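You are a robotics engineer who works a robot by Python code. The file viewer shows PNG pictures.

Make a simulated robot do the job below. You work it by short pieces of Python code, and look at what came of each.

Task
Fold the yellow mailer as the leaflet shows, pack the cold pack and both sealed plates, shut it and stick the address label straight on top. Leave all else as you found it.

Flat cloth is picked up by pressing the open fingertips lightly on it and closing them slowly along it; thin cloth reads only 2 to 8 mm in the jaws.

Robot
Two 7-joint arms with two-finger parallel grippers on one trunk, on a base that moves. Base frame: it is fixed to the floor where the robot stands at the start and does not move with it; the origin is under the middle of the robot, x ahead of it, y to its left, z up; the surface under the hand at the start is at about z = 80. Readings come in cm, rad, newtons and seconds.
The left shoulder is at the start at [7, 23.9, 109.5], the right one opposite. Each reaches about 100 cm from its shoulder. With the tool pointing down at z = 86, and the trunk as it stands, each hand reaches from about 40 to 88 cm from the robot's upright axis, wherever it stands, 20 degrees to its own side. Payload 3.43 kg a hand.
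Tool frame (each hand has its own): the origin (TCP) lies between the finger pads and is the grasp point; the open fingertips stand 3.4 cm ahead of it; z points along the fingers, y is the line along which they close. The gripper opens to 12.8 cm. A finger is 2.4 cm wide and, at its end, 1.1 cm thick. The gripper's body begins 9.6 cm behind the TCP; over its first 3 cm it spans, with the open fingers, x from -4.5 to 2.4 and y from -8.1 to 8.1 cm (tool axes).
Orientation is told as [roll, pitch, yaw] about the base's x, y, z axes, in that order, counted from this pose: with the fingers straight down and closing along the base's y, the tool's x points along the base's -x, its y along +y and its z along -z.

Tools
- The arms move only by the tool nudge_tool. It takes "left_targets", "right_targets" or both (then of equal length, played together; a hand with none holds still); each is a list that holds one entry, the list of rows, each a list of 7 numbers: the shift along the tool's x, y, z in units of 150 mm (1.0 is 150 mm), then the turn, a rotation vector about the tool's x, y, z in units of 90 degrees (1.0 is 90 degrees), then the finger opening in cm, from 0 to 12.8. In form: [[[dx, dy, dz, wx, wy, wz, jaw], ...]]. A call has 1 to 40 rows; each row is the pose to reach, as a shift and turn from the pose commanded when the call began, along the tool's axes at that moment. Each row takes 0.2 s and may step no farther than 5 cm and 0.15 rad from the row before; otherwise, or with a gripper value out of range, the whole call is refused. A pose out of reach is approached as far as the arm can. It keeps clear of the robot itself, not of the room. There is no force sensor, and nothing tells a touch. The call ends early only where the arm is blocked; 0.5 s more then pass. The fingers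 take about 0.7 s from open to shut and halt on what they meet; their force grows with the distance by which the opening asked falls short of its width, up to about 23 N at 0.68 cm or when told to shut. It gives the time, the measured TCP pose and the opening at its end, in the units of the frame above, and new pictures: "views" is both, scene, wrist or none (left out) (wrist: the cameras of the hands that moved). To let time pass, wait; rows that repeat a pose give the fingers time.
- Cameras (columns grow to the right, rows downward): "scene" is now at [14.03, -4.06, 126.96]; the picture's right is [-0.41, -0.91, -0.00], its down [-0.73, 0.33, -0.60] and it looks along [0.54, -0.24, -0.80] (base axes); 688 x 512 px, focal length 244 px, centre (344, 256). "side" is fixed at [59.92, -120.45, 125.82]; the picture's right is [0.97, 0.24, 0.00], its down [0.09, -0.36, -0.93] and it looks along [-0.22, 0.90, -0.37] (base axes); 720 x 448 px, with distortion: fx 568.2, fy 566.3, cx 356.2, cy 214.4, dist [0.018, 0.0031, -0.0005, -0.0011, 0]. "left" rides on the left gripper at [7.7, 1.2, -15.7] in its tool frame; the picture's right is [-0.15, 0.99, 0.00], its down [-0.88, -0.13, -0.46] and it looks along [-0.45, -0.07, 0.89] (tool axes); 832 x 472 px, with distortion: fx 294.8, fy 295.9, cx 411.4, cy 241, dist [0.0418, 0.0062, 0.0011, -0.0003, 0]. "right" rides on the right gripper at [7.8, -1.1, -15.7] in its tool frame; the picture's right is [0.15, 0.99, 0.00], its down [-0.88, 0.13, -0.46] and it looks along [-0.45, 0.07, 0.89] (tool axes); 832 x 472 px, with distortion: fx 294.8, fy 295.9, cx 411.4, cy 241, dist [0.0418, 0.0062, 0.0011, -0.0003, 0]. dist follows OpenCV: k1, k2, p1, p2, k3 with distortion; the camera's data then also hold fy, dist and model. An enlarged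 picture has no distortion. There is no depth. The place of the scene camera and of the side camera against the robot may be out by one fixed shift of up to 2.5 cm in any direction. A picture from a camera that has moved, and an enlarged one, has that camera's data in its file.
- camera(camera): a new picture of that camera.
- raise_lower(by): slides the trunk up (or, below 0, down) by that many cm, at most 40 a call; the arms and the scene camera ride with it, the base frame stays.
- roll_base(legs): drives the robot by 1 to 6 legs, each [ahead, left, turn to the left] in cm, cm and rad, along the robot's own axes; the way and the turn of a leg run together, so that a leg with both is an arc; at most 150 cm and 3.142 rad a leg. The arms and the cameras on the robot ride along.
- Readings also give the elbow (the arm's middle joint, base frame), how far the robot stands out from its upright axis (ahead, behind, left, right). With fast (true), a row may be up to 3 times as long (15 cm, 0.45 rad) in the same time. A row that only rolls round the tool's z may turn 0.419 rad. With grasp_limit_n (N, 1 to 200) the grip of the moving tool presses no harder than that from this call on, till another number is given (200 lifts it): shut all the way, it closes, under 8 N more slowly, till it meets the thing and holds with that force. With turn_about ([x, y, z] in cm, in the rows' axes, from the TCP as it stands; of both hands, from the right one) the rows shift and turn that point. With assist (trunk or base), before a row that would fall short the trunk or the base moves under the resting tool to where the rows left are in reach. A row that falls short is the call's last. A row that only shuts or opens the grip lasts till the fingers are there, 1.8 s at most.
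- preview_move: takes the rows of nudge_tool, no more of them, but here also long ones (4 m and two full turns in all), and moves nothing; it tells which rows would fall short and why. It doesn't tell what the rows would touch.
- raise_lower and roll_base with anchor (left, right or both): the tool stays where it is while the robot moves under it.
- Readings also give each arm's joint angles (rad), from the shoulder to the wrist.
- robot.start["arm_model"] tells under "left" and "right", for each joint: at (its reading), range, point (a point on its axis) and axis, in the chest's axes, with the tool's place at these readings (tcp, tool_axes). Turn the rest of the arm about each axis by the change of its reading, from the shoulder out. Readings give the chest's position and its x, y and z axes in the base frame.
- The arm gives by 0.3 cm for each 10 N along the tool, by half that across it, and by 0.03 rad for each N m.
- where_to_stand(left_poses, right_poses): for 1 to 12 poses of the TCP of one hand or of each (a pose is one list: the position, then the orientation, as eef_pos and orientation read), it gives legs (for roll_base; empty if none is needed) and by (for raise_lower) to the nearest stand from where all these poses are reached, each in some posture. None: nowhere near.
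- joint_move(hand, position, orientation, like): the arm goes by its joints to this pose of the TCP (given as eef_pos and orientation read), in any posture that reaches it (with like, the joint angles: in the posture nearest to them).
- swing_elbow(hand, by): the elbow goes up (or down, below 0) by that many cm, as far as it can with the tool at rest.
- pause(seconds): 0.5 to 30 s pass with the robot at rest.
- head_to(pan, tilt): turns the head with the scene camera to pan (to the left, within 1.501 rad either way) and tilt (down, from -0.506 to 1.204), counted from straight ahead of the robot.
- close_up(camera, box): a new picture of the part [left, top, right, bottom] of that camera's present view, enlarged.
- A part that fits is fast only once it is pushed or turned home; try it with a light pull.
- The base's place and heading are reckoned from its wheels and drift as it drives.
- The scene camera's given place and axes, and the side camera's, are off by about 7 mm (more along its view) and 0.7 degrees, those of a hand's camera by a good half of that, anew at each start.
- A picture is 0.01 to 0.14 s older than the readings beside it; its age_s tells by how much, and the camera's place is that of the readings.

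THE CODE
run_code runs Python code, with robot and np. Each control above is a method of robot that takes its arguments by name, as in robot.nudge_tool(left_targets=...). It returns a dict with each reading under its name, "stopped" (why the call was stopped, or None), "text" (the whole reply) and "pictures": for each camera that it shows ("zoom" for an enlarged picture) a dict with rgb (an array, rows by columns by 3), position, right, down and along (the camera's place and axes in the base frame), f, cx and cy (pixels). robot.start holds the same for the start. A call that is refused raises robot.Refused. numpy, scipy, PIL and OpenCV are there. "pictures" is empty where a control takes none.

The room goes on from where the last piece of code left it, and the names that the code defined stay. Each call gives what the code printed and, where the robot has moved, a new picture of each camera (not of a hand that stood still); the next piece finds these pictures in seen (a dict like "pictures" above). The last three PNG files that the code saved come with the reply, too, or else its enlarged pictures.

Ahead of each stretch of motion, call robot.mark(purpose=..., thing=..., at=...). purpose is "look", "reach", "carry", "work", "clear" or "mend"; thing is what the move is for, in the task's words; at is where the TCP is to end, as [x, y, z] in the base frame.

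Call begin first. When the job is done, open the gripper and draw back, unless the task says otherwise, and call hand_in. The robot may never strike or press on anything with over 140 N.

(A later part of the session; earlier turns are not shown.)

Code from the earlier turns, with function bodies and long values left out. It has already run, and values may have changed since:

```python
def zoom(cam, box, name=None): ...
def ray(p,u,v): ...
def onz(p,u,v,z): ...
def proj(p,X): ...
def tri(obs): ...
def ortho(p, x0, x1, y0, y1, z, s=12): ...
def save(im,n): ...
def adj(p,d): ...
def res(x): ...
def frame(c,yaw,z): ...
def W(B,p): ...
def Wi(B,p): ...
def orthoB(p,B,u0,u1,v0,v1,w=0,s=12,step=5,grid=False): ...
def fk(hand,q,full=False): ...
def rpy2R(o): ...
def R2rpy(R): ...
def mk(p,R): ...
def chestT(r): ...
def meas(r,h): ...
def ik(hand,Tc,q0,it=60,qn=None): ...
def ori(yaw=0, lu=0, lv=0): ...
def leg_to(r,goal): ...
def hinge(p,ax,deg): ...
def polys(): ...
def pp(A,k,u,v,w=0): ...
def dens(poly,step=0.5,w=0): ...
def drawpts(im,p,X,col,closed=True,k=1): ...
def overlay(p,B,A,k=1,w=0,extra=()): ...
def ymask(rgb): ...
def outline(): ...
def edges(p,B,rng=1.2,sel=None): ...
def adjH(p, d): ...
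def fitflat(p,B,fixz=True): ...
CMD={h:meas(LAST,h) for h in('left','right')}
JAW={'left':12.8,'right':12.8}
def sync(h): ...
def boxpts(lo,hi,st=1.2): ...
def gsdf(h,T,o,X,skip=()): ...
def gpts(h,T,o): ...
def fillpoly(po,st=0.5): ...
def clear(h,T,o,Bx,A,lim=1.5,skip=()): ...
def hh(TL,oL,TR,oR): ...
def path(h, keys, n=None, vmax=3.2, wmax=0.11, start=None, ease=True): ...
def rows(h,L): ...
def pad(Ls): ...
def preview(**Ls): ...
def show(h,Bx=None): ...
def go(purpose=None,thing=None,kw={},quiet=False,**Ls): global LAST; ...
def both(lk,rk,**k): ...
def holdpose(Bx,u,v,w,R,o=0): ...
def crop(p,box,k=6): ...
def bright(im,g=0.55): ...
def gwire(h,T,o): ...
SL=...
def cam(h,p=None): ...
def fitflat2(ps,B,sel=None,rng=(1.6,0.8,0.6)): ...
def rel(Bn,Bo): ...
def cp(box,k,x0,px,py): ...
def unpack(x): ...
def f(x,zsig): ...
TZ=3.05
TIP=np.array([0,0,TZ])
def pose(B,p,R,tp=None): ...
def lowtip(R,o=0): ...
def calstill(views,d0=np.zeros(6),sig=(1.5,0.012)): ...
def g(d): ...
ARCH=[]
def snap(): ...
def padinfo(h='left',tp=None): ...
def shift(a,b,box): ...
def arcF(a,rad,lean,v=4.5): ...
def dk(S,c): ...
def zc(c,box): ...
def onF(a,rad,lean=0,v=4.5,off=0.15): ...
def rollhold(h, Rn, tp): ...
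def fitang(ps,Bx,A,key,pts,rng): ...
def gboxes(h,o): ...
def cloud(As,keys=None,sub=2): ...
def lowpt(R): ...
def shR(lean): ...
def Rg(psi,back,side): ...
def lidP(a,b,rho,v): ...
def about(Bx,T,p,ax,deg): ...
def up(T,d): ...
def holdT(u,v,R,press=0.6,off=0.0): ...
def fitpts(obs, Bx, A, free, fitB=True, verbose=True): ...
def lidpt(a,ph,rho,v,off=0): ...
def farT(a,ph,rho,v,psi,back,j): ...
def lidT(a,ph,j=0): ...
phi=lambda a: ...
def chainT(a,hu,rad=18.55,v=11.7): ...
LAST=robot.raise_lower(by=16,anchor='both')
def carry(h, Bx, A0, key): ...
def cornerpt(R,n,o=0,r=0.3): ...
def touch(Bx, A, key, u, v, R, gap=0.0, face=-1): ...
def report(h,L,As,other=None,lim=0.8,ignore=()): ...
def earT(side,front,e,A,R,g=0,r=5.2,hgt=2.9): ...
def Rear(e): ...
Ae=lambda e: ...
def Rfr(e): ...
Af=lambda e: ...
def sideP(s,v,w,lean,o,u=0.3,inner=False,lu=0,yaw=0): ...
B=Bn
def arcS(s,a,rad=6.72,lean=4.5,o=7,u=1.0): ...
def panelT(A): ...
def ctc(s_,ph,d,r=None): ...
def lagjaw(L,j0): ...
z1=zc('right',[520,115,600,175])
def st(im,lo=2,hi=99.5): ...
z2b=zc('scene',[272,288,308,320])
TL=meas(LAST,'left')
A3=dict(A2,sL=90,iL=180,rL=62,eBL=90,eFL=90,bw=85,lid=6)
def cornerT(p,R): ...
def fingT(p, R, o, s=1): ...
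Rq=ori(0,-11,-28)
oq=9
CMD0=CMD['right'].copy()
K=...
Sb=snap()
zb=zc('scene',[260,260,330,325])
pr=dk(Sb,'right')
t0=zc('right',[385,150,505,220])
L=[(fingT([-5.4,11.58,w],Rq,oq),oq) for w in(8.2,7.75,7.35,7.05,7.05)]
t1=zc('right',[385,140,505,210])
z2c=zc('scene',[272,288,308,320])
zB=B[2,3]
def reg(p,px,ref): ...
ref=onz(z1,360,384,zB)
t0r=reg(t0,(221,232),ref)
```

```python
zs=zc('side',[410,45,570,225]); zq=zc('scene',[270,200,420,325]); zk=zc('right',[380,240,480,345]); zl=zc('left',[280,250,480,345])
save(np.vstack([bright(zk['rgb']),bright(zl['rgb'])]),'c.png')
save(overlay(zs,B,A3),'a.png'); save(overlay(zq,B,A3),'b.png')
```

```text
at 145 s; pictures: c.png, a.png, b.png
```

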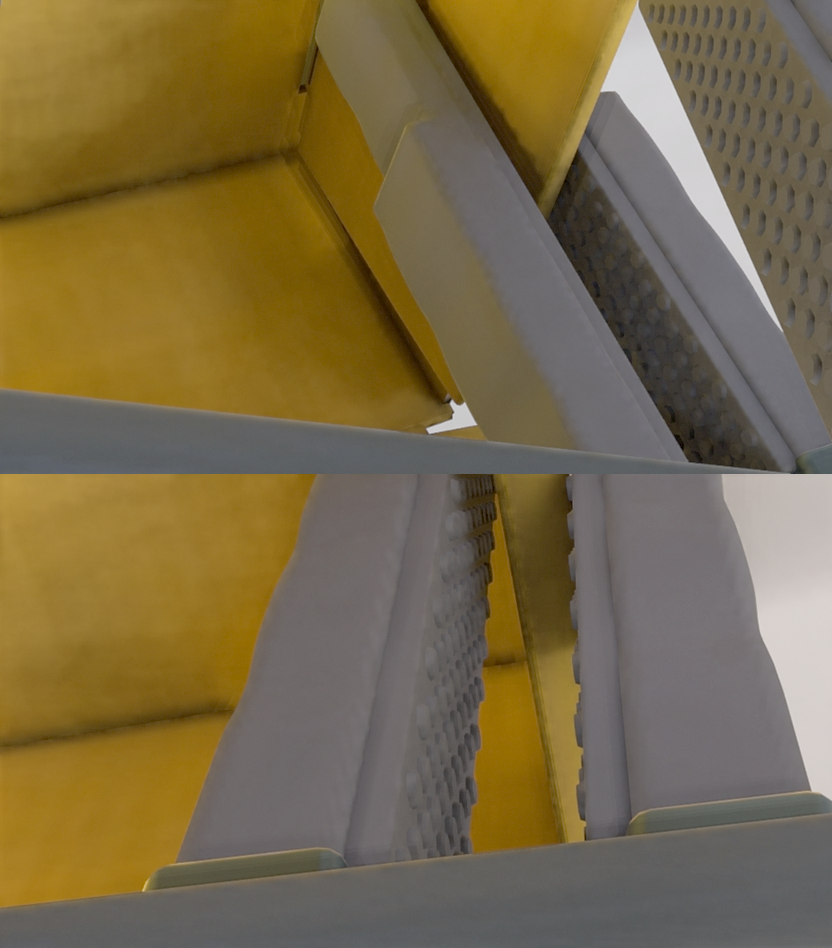

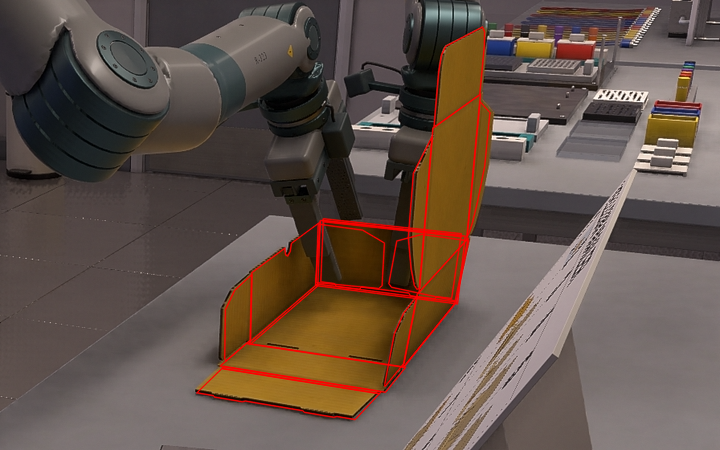

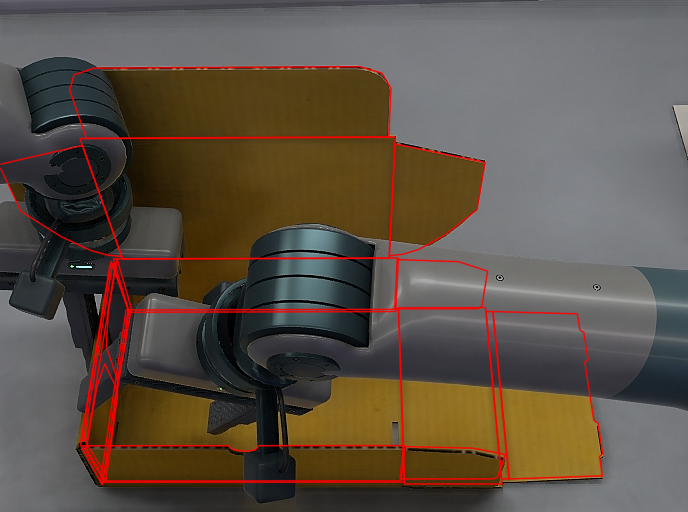

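```python
LLs=[(CMD['left'],1.36)]*4
L=[(fingT([-5.4,11.55,w],Rq,oq),oq) for w in(6.95,6.8,6.65,6.65)]
r=go('work','yellow mailer (left tabs into the slots)',right=L,left=LLs)
t2=zc('right',[395,150,515,220]); z2d=zc('scene',[272,288,308,320])
save(np.vstack([st(t1['rgb']),st(t2['rgb'])]),'a.png'); save(np.hstack([st(z2c['rgb']),st(z2d['rgb'])]),'b.png')
```

```text
t 147.2 rows 4 chest z 137.1
right tip(box) [-4.25  7.47  5.35] meas-cmd [0.01 0.12 0.76] rot [ 2.04 -0.32  0.16] jaw 9.14 q [ 0.8   0.24 -1.45  1.83  0.66 -1.14  1.54]
left tip(box) [ 1.34 12.25  1.21] meas-cmd [-0.16  0.02 -0.19] rot [-0.8   0.36  0.22] jaw 1.42 q [ 1.3   0.57 -1.98  1.68 -1.82  1.17 -1.94]
at 147 s; pictures: scene, left, side, a.png, b.png
```

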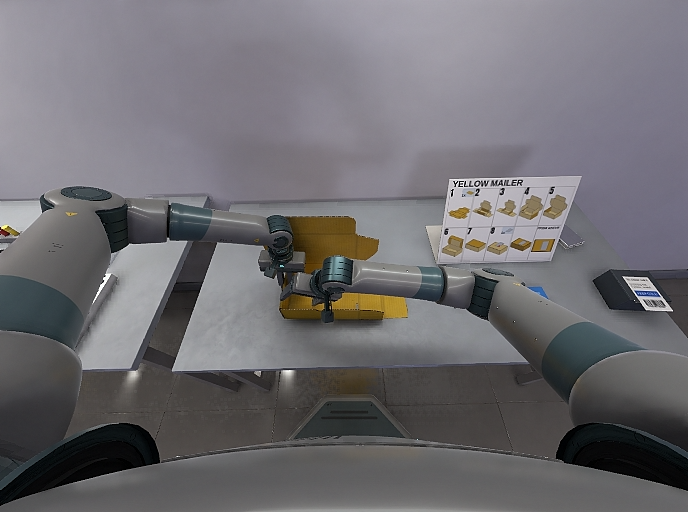

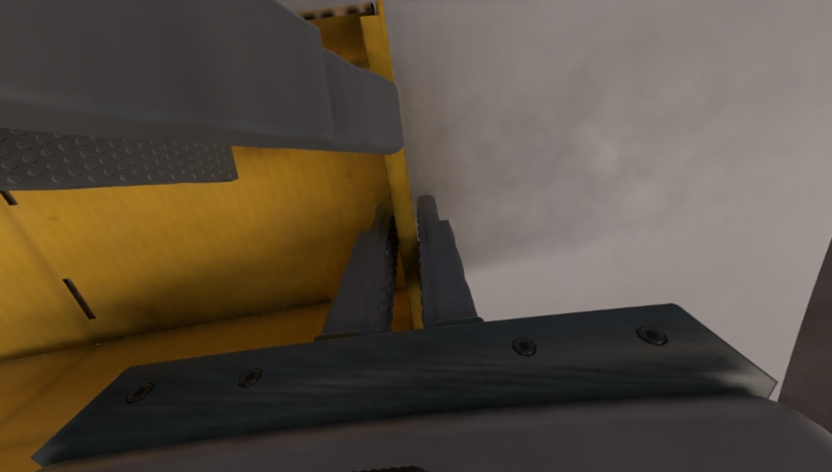

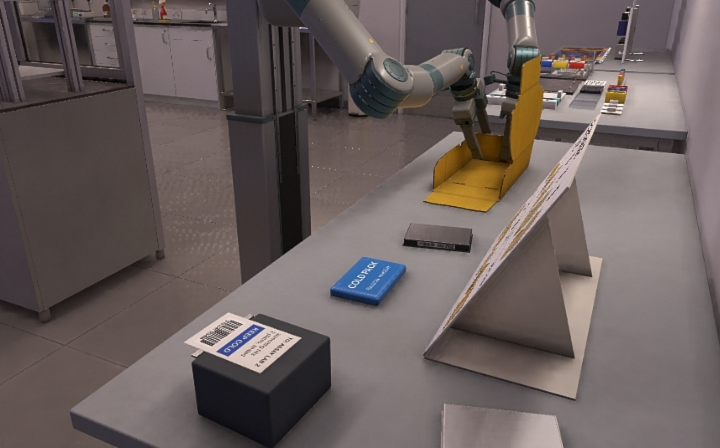

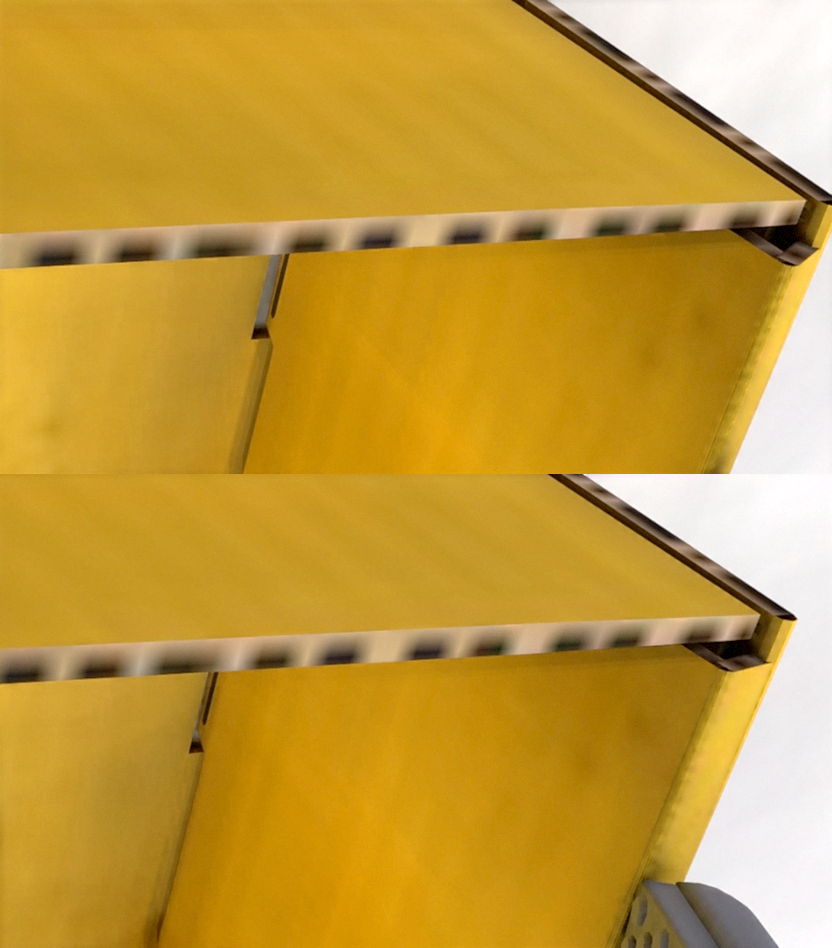

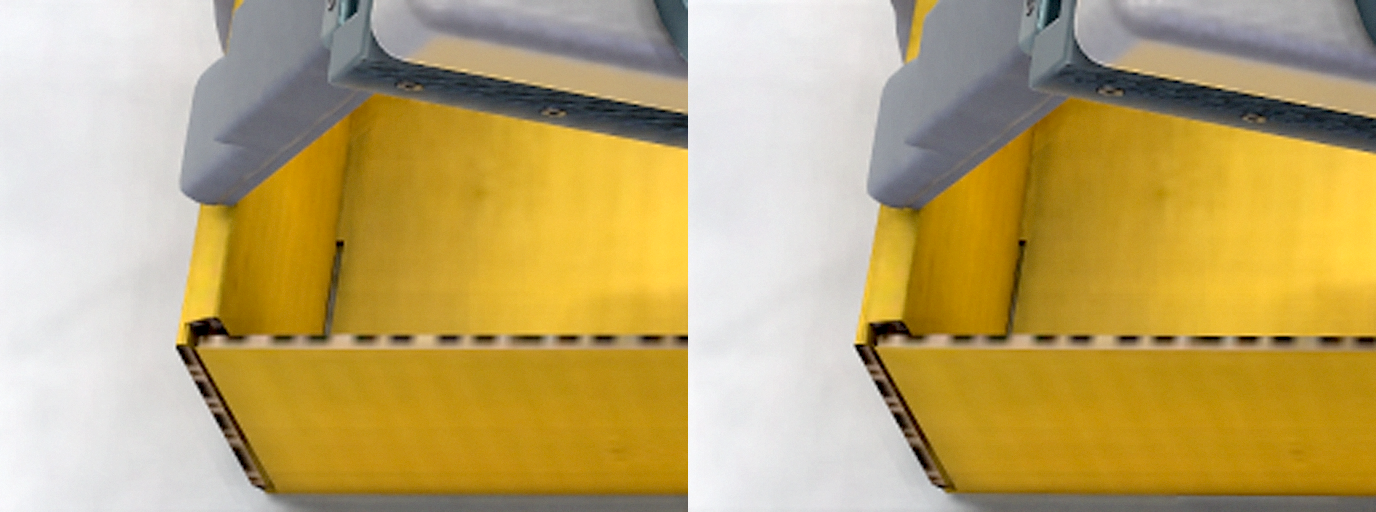

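```python
def onv(p,px,v):
    o,d=ray(p,*px); o=Wi(B,o); d=d@B[:3,:3]; return o+d*(v-o[1])/d[1]
def onu(p,px,u):
    o,d=ray(p,*px); o=Wi(B,o); d=d@B[:3,:3]; return o+d*(u-o[0])/d[0]
save(np.hstack([crop(dict(rgb=st(t1['rgb'])),[222,236,322,386],6),crop(dict(rgb=st(t2['rgb'])),[158,175,258,325],6)]),'a.png')
save(np.hstack([crop(dict(rgb=st(t1['rgb'])),[672,166,832,316],4),crop(dict(rgb=st(t2['rgb'])),[650,110,810,260],4)]),'b.png')
t2r=reg(t2,(189,278),ref)
for n,px,u in(('tip',(200,255),-3.02),('root',(203,278),-2.84),('bead',(205,250),-3.13)): print(n,onv(t2r,px,11.2),onu(t2r,px,u))
```

```text
tip [-3.04 11.2   0.01] [-3.02 11.23 -0.03]
root [-2.81 11.2   0.19] [-2.84 11.16  0.24]
bead [-3.16 11.2   0.09] [-3.13 11.24  0.04]
at 147 s; pictures: a.png, b.png
```

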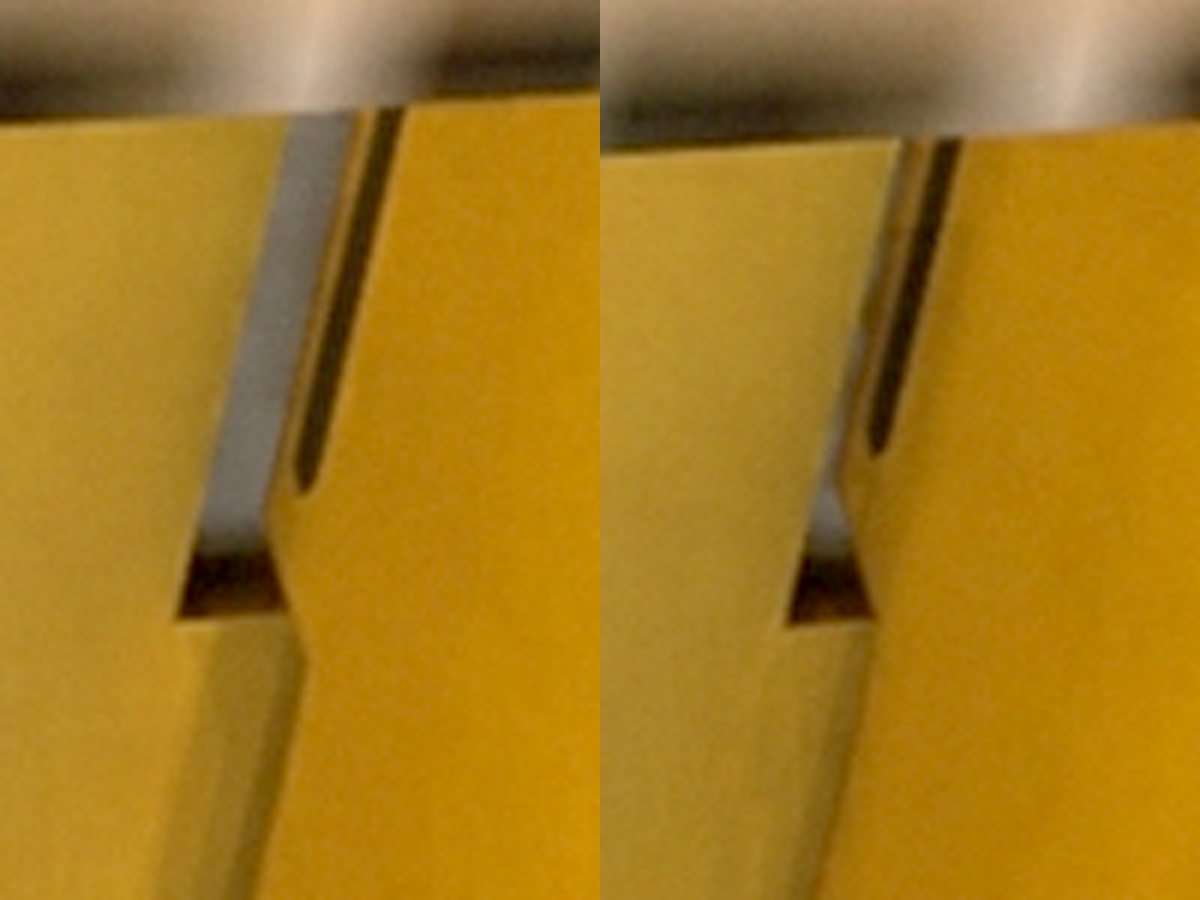

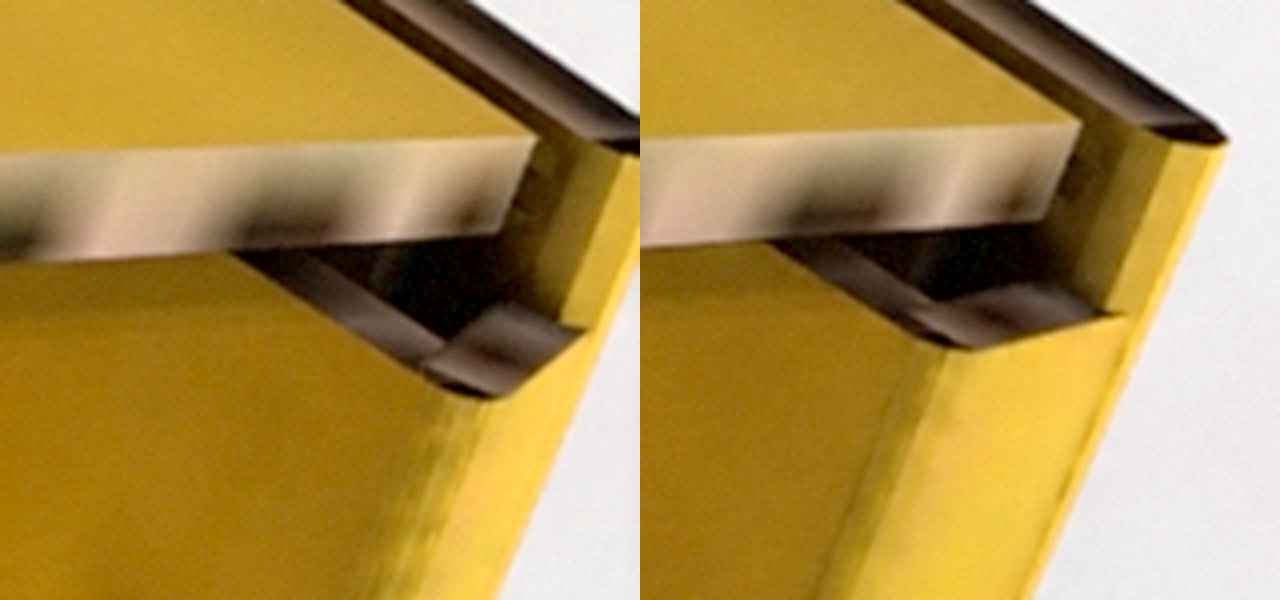

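```python
L=[(fingT([-5.4,v,w],Rq,oq),oq) for v,w in((11.42,6.45),(11.32,6.25),(11.28,6.05),(11.28,6.05))]
r=go('work','yellow mailer (left tabs into the slots)',right=L); show('left')
t3=zc('right',[395,150,515,220]); z2e=zc('scene',[272,288,308,320])
save(np.vstack([st(t2['rgb']),st(t3['rgb'])]),'a.png'); save(np.hstack([st(z2d['rgb']),st(z2e['rgb'])]),'b.png')
```

```text
t 148.1 rows 4 chest z 137.09
right tip(box) [-4.17  7.44  5.24] meas-cmd [0.09 0.37 1.25] rot [ 2.94 -0.36  0.2 ] jaw 9.23 q [ 0.8   0.25 -1.46  1.83  0.66 -1.11  1.54]
left tip(box) [ 1.34 12.26  1.21] meas-cmd [-0.16  0.03 -0.19] rot [-0.4   0.25  0.06] jaw 1.41 q [ 1.3   0.57 -1.98  1.68 -1.83  1.18 -1.93]
at 148 s; pictures: scene, side, a.png, b.png
```

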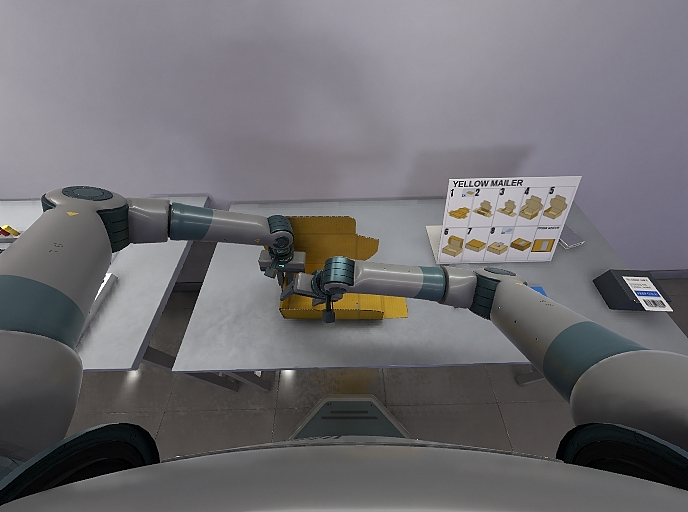

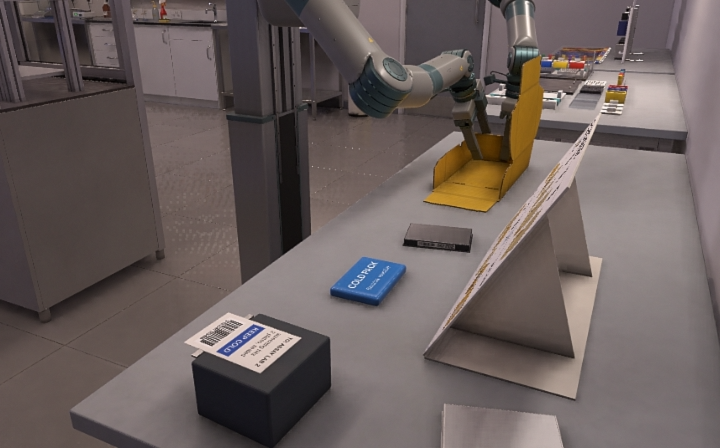

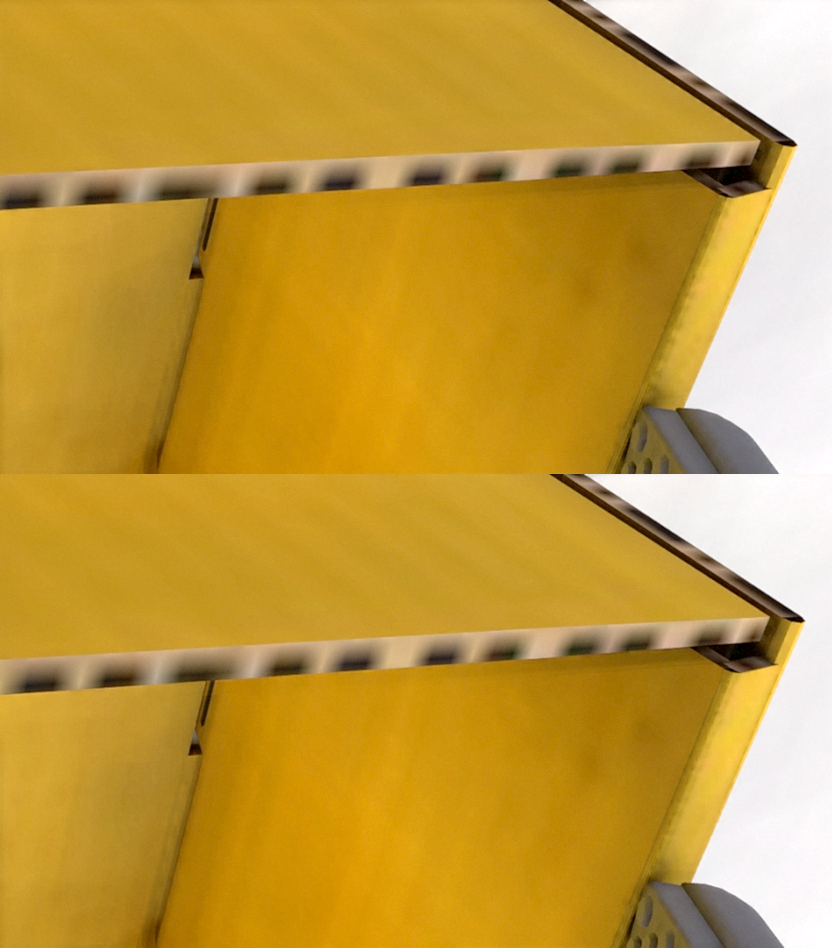

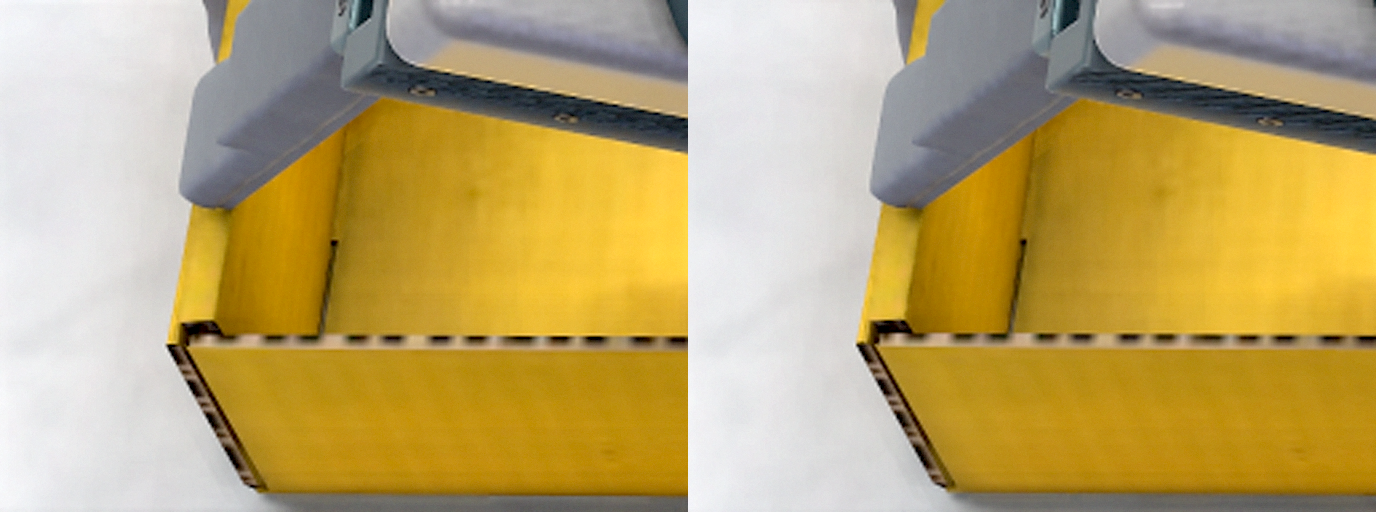

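```python
zs2=zc('side',[410,45,570,225]); zk2=zc('right',[380,240,480,345]); zb2=zc('right',[395,255,435,285]); 
save(np.vstack([bright(zs['rgb'])[150:450,150:560],bright(zs2['rgb'])[150:450,150:560]]).repeat(2,0).repeat(2,1),'a.png')
save(np.vstack([bright(zk['rgb']),bright(zk2['rgb'])]),'b.png')
save(np.hstack([crop(dict(rgb=st(t2['rgb'])),[158,175,258,325],6),crop(dict(rgb=st(t3['rgb'])),[158,177,258,327],6)]),'c.png')
```

```text
at 148 s; pictures: a.png, b.png, c.png
```

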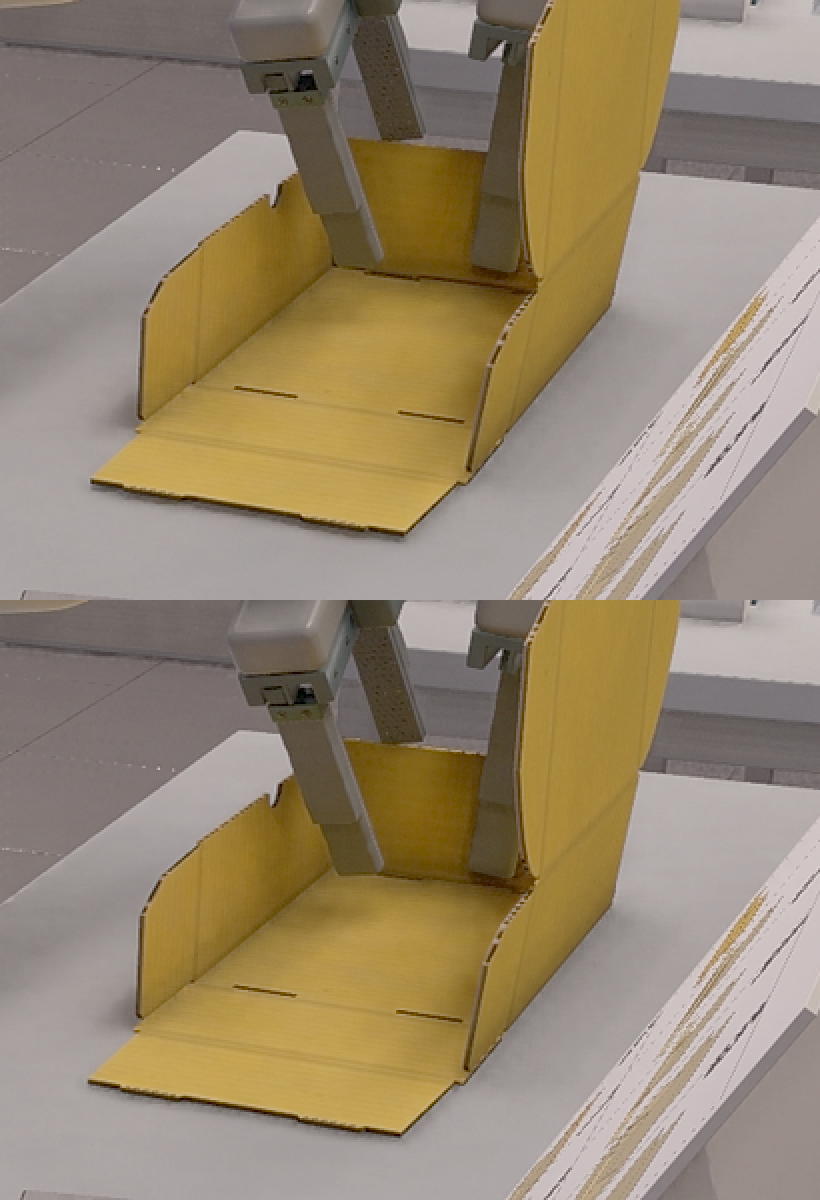

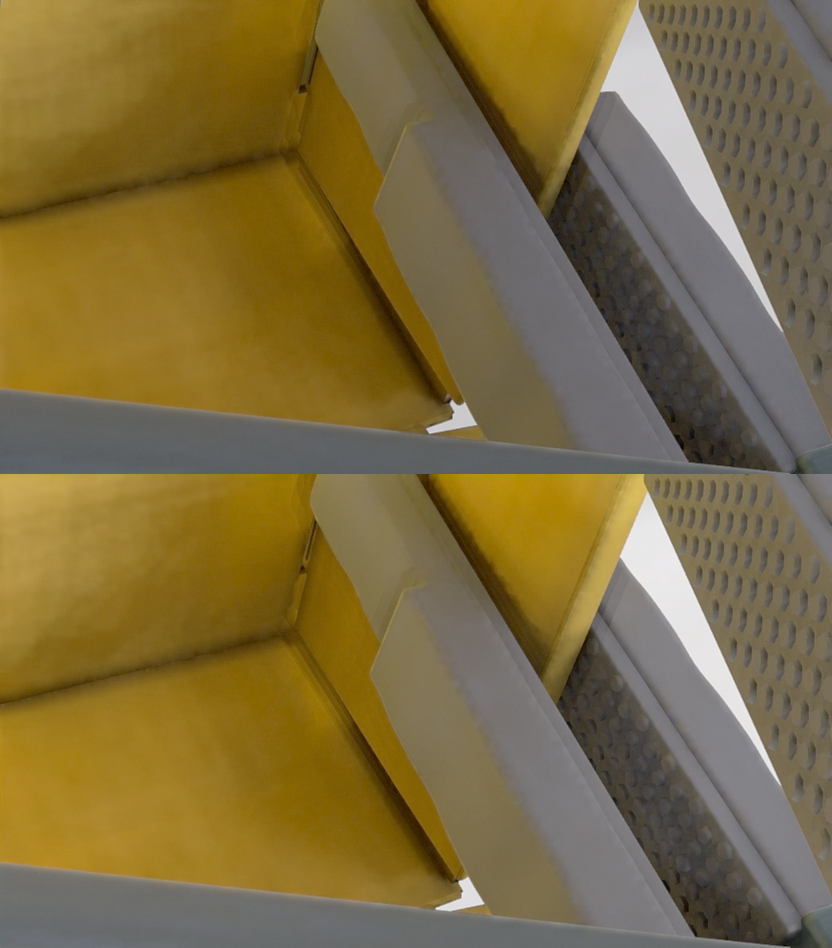

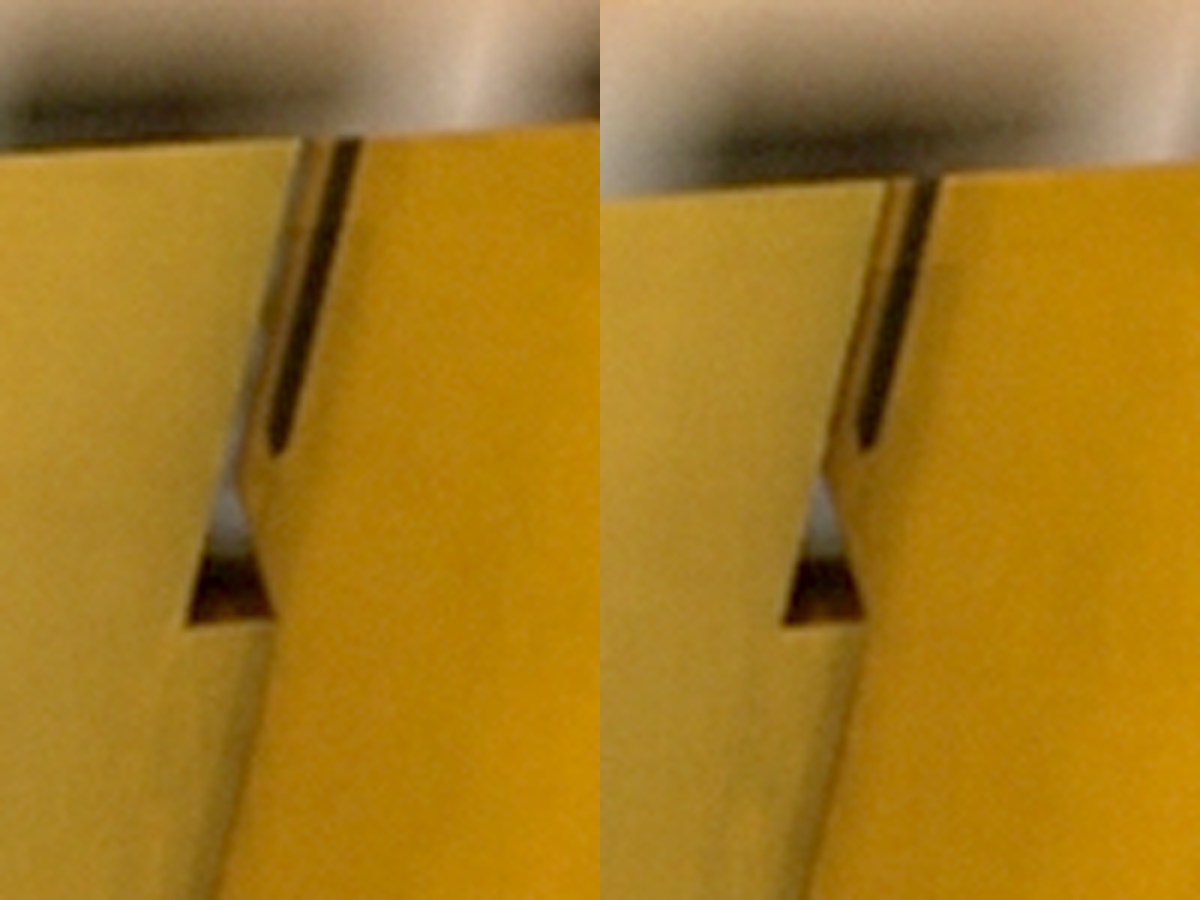

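```python
LLs=[(CMD['left'],o) for o in(1.9,2.3,2.3,2.3,2.3,2.3,2.3)]
L=[(fingT([-5.4,v,w],Rq,oq),oq) for v,w in((11.28,6.05),(11.3,6.05),(11.4,6.5),(11.5,7.0),(11.55,7.5),(11.55,8.0),(11.55,8.7))]
r=go('clear','yellow mailer (left wall)',right=L,left=LLs)
t4=zc('right',[385,150,505,220]); z2f=zc('scene',[272,288,308,320])
save(np.vstack([st(t0['rgb']),st(t4['rgb'])]),'a.png'); save(np.hstack([st(z2e['rgb']),st(z2f['rgb'])]),'b.png')
```

```text
t 150.3 rows 7 chest z 137.06
right tip(box) [-4.25  7.36  6.62] meas-cmd [ 0.02  0.02 -0.02] rot [ 0.06 -0.29  0.04] jaw 9.02 q [ 0.83  0.23 -1.46  1.85  0.68 -1.2   1.57]
left tip(box) [ 1.38 12.31  1.21] meas-cmd [-0.12  0.08 -0.19] rot [-0.    0.43  0.08] jaw 2.31 q [ 1.3   0.56 -1.98  1.68 -1.83  1.18 -1.93]
at 150 s; pictures: scene, right, left, side, a.png, b.png
```

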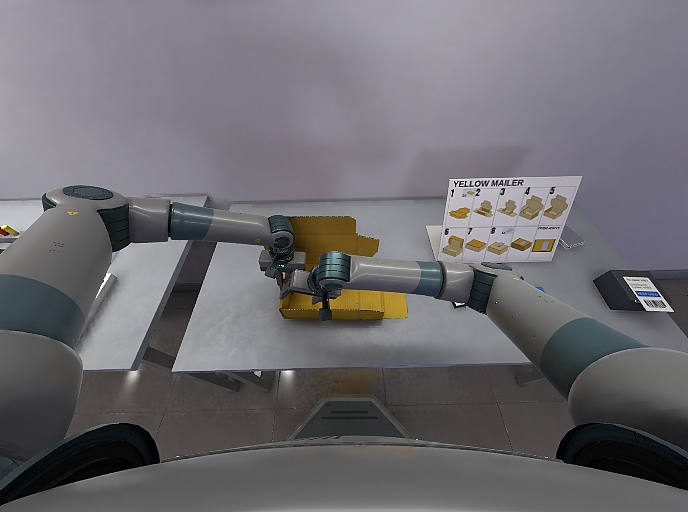

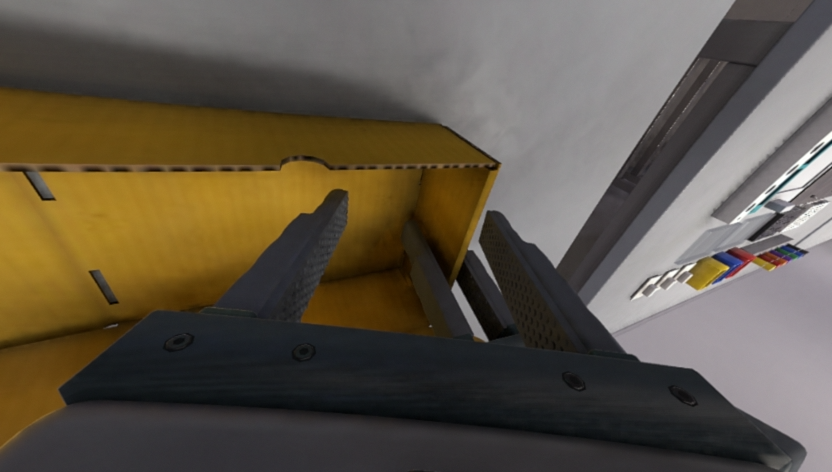

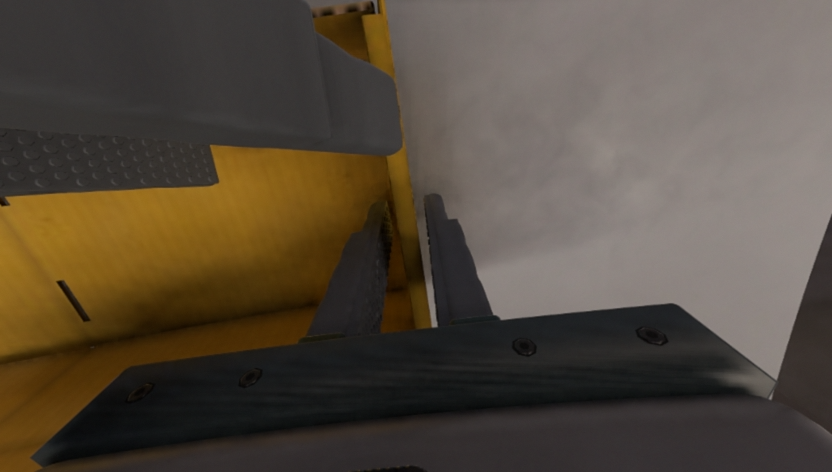

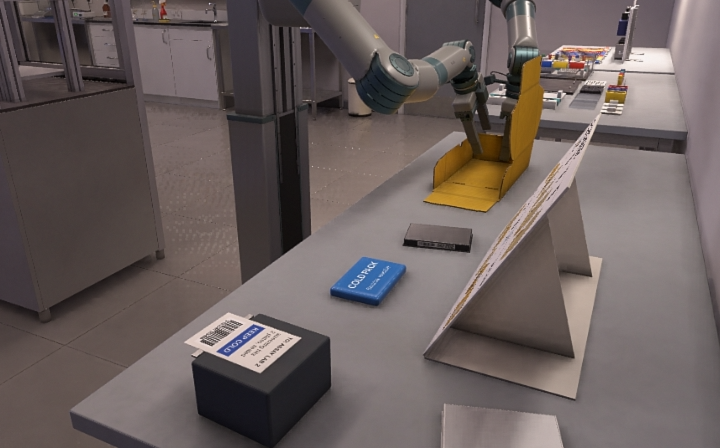

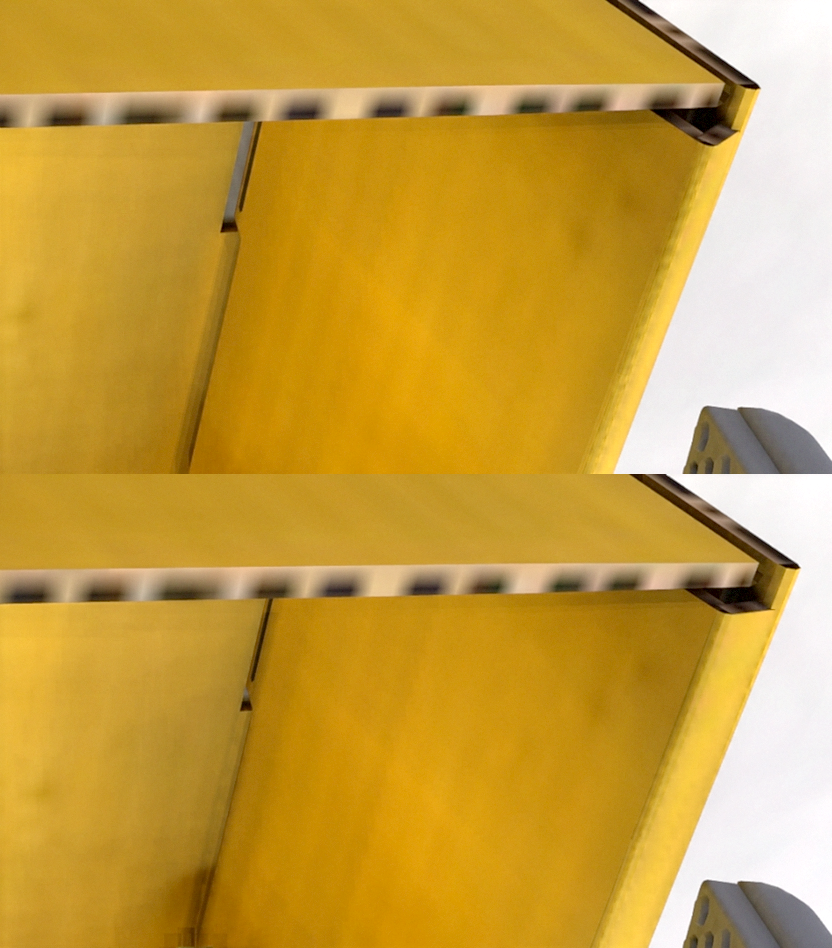

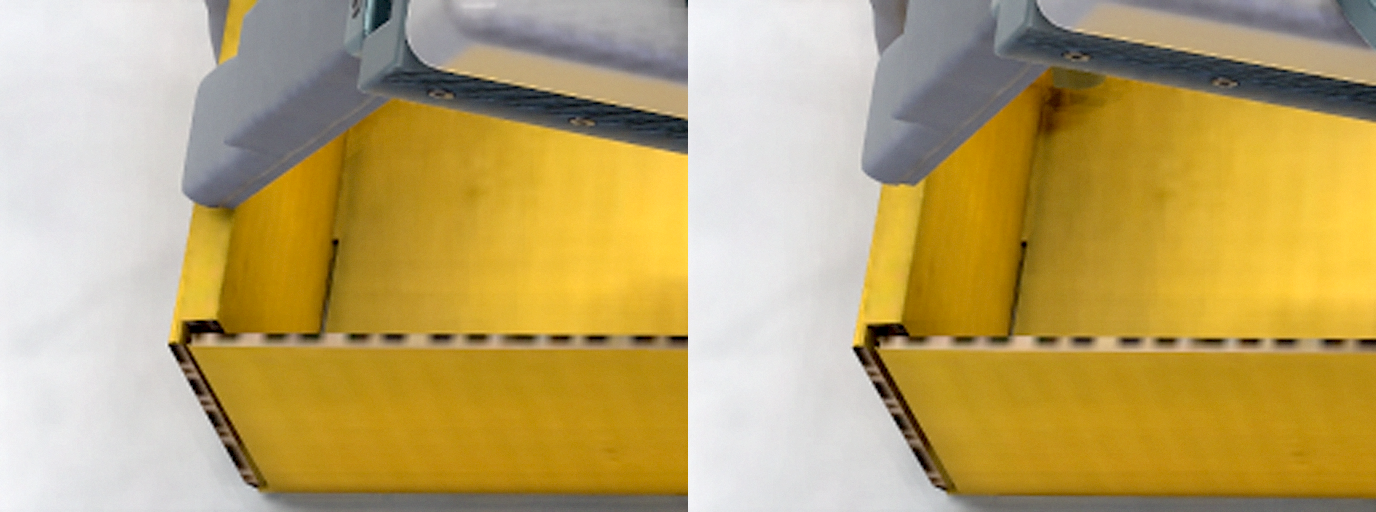

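```python
pr=dk(snap(),'right'); S_=ARCH[-1][1]; pl=dk(S_,'left')
obs=[(pr,'base',SL['RFf'],(27,172)),(pr,'base',SL['RFb'],(48,200)),(pr,'base',SL['RBf'],(95,271)),(pr,'base',SL['RBb'],(113,303)),(pl,'base',SL['RBf'],(61,281)),(pl,'base',SL['RBb'],(87,320)),(t4,'base',(-2.68,11.0),(240,237))]
Bn,_=fitpts(obs[1:],B,A3,[])
A4=dict(fw=89,bw=85,lid=6,sL=88.5,iL=181,rL=88,eBL=90,eFL=90)
sync('right'); sync('left')
def holdL(u,vo,o,lu,lv,press):
    R=ori(0,lu,lv); T=pose(B,[u,vo,0],R,(0,o/2+0.06,TZ))
    c=np.array([[sx*0.9,-(o/2+0.06+y),TZ-0.3] for sx in(1,-1) for y in(0.3,0.8)]); low=Wi(B,W(T,c))[:,2].min()-0.3
    return up(T,-low-0.2-press)
for u,lu in((2.2,3.5),(2.4,3.5),(2.0,4.5)):
    T=holdL(u,13.0,8,lu,-2,0.6); print(u,lu,[(l,{k:v for k,v in clear('left',T,8,B,dict(A4,lid=l),0.6).items() if k in('lid','dL','tuck','sL','rL')}) for l in(6,8)])
print('now',{k:v for k,v in clear('left',meas(LAST,'left'),2.3,B,A4,0.6).items()})
TH_L=holdL(2.2,13.0,8,3.5,-2,0.6)
def RfrR(e): return ori(0,np.interp(e,[0,60,134],[-6,-4,0]),-np.interp(e,[0,134],[28,22]))
AfR=lambda e: dict(A4,fw=np.interp(e,[0,30,90,134],[89,90,88,86]),eFR=e)
K=[(up(CMD['right'],2.5),7),(pose(B,[-5.5,-1,11.5],ori(0,-10,-28)),2),(pose(B,[-10.5,-11,9.5],ori(0,-9,-28)),0),(pose(B,[-11.2,-16.2,4.5],ori(0,-7,-28)),0),(earT('R',True,0,AfR(0),RfrR(0),0.9),0)]
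LRr=path('right',K,vmax=3.4)
LLl=[(CMD['left'],JAW['left'])]*3+path('left',[(up(TH_L,1.9),7.0),(up(TH_L,1.4),8),(TH_L,8)],n=7)
LLl=lagjaw(LLl,JAW['left']); Ls=pad(dict(right=LRr,left=LLl))
for (TR,oR),(TL_,oL) in zip(Ls['right'],Ls['left']):
    print(Wi(B,W(TR,TIP)),round(oR,1),clear('right',TR,oR,B,A4,1.0),'|',Wi(B,W(TL_,TIP)),round(oL,1),{k:v for k,v in clear('left',TL_,oL,B,A4,0.4).items() if k not in('lid','tuck','dL')},hh(TL_,oL,TR,oR))
```

```text
shift [-0.13  0.29 -0.63] {} res cm [0.16 0.08 0.2  0.2  0.11 0.07]
2.2 3.5 [(6, {'lid': (0.17, 'wrist'), 'tuck': (-0.37, 'wrist'), 'dL': (0.24, 'wrist'), 'sL': (0.34, 'fin'), 'rL': (0.34, 'fin')}), (8, {'lid': (-0.36, 'wrist'), 'tuck': (-1.15, 'wrist'), 'dL': (-0.27, 'wrist'), 'sL': (0.34, 'fin'), 'rL': (0.34, 'fin')})]
2.4 3.5 [(6, {'lid': (-0.03, 'wrist'), 'tuck': (-0.57, 'wrist'), 'dL': (0.04, 'wrist'), 'sL': (0.34, 'fin'), 'rL': (0.34, 'fin')}), (8, {'lid': (-0.56, 'wrist'), 'tuck': (-1.35, 'wrist'), 'dL': (-0.47, 'wrist'), 'sL': (0.34, 'fin'), 'rL': (0.34, 'fin')})]
2.0 4.5 [(6, {'lid': (-0.04, 'wrist'), 'tuck': (-0.71, 'wrist'), 'dL': (0.04, 'wrist'), 'sL': (0.34, 'fin'), 'rL': (0.34, 'fin')}), (8, {'lid': (-0.57, 'wrist'), 'tuck': (-1.48, 'wrist'), 'dL': (-0.47, 'wrist'), 'sL': (0.34, 'fin'), 'rL': (0.34, 'fin')})]
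now {'lid': (0.14, 'wrist'), 'tuck': (-0.7, 'wrist'), 'eFL': (0.55, 'tip'), 'eBL': (0.31, 'tip'), 'dL': (0.21, 'body2'), 'sL': (0.53, 'fin'), 'rL': (0.54, 'fin'), 'iL': (0.19, 'tip')}
[-4.25  7.36  8.68] 7.5 {} | [ 1.38 12.31  1.21] 2.3 {'eBL': (0.31, 'tip'), 'iL': (0.19, 'tip')} (1.57, 'cam')
[-4.3   6.82  9.86] 6.1 {} | [ 1.38 12.31  1.21] 2.3 {'eBL': (0.31, 'tip'), 'iL': (0.19, 'tip')} (1.73, 'wrist')
[-4.58  4.27 10.81] 4.5 {} | [ 1.38 12.31  1.21] 2.3 {'eBL': (0.31, 'tip'), 'iL': (0.19, 'tip')} (2.55, 'wrist')
[-5.13  0.64 11.41] 2.9 {} | [ 1.63 11.29  1.26] 2.3 {'eBL': (0.16, 'fin'), 'sL': (-0.41, 'fin'), 'rL': (-0.41, 'fin'), 'iL': (0.19, 'fin')} (4.56, 'body')
[-6.01 -2.41 11.45] 1.7 {} | [ 1.9  10.17  1.3 ] 3.2 {'eBL': (-0.43, 'fin'), 'sL': (-1.0, 'fin'), 'rL': (-1.0, 'fin'), 'iL': (-0.4, 'fin')} (6.41, 'body')
[-7.58 -5.33 11.08] 1.2 {} | [2.11 9.3  1.32] 4.3 {'eBL': (-0.64, 'fin'), 'sL': (-0.89, 'fin'), 'rL': (-0.8, 'fin'), 'iL': (-0.6, 'fin')} (9.23, 'body')
[-9.28 -8.18 10.43] 0.6 {} | [2.2  8.94 1.32] 5.6 {'eBL': (-0.24, 'fin'), 'sL': (-0.81, 'fin'), 'rL': (-0.81, 'fin'), 'iL': (-0.2, 'fin')} (12.53, 'body')
[-10.43 -10.74   9.6 ] 0.1 {} | [2.2  8.94 0.87] 6.9 {'sL': (-0.14, 'fin'), 'rL': (-0.14, 'fin')} (15.05, 'body2')
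[-10.97 -13.08   8.18] 0.0 {} | [2.2  8.94 0.16] 7.9 {'base': (-0.07, 'tip'), 'sL': (0.34, 'fin'), 'rL': (0.34, 'fin')} (16.99, 'body2')
[-11.26 -15.06   6.12] 0.0 {} | [ 2.2   8.94 -0.58] 8.0 {'base': (-0.54, 'tip'), 'sL': (0.34, 'fin'), 'rL': (0.34, 'fin')} (18.57, 'body2')
[-11.14 -16.33   4.26] 0.0 {} | [ 2.2   8.94 -0.58] 8.0 {'base': (-0.54, 'tip'), 'sL': (0.34, 'fin'), 'rL': (0.34, 'fin')} (19.49, 'body2')
[-10.16 -16.82   2.71] 0.0 {'eFR': (0.88, 'tip')} | [ 2.2   8.94 -0.58] 8.0 {'base': (-0.54, 'tip'), 'sL': (0.34, 'fin'), 'rL': (0.34, 'fin')} (19.44, 'body2')
at 150 s; pictures: none, as the robot has not moved
```

```python
B=Bn; TH_L=holdL(2.2,13.0,8,3.5,-2,0.6)
K=[(up(CMD['right'],2.5),7),(pose(B,[-5.5,-1,11.5],ori(0,-10,-28)),2),(pose(B,[-10.5,-11,9.5],ori(0,-9,-28)),0),(pose(B,[-11.2,-16.2,4.5],ori(0,-7,-28)),0),(earT('R',True,0,AfR(0),RfrR(0),0.9),0)]
LRr=path('right',K,vmax=3.4)
P=path('left',[(up(TH_L,1.9),8),(up(TH_L,1.3),8),(TH_L,8)],n=8)
LLl=[(CMD['left'],JAW['left'])]*3+[(T,o) for (T,_),o in zip(P,(4.5,6.5,8,8,8,8,8,8))]
Ls=pad(dict(right=LRr,left=LLl))
for (TR,oR),(TL_,oL) in zip(Ls['right'],Ls['left']):
    print(clear('right',TR,oR,B,A4,1.0),'|',Wi(B,W(TL_,TIP)),round(oL,1),{k:v for k,v in clear('left',TL_,oL,B,A4,0.4).items() if k not in('lid','tuck','dL')},hh(TL_,oL,TR,oR))
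preview(**Ls)
r=go('reach','yellow mailer (front-right ear)',**Ls)
Sb=snap(); zb=zc('scene',[240,190,440,340]); pl=dk(Sb,'left'); pr=dk(Sb,'right')
save(np.vstack([overlay(pl,B,A4),overlay(pr,B,A4)]),'a.png'); save(overlay(zb,B,A4),'b.png')
```

```text
{} | [ 1.38 12.04  1.21] 2.3 {'sL': (0.27, 'fin'), 'rL': (0.27, 'fin')} (1.57, 'cam')
{} | [ 1.38 12.04  1.21] 2.3 {'sL': (0.27, 'fin'), 'rL': (0.27, 'fin')} (1.75, 'wrist')
{} | [ 1.38 12.04  1.21] 2.3 {'sL': (0.27, 'fin'), 'rL': (0.27, 'fin')} (2.61, 'wrist')
{} | [ 1.6  11.22  1.26] 4.5 {} (4.67, 'body')
{} | [ 1.84 10.31  1.29] 6.5 {} (6.63, 'body')
{} | [2.05 9.51 1.32] 8 {} (9.5, 'body')
{} | [2.17 9.02 1.32] 8 {} (12.68, 'body')
{} | [2.2  8.94 1.21] 8 {} (15.03, 'body2')
{} | [2.2  8.94 0.62] 8 {'base': (0.39, 'tip'), 'sL': (0.39, 'fin'), 'rL': (0.39, 'fin')} (16.96, 'body2')
{} | [ 2.2   8.94 -0.  ] 8 {'base': (-0.23, 'tip'), 'sL': (0.36, 'fin'), 'rL': (0.36, 'fin')} (18.55, 'body2')
{} | [ 2.2   8.94 -0.58] 8 {'base': (-0.54, 'tip'), 'sL': (0.34, 'fin'), 'rL': (0.34, 'fin')} (19.49, 'body2')
{'eFR': (0.88, 'tip')} | [ 2.2   8.94 -0.58] 8 {'base': (-0.54, 'tip'), 'sL': (0.34, 'fin'), 'rL': (0.34, 'fin')} (19.44, 'body2')
every row is in reach
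t 153.4 rows 12 chest z 137.21
right tip(box) [-10.14 -16.83   2.78] meas-cmd [ 0.03 -0.01  0.07] rot [ 0.13 -0.03  0.13] jaw 0.0 q [ 0.71  0.8  -1.46  2.14  0.8  -0.96  1.36]
left tip(box) [ 2.12  8.82 -0.06] meas-cmd [-0.07 -0.12  0.52] rot [-1.14 -0.52 -0.05] jaw 7.92 q [ 1.26  0.55 -1.96  1.67 -1.88  1.1  -1.92]
at 153 s; pictures: scene, right, left, side, a.png, b.png
```

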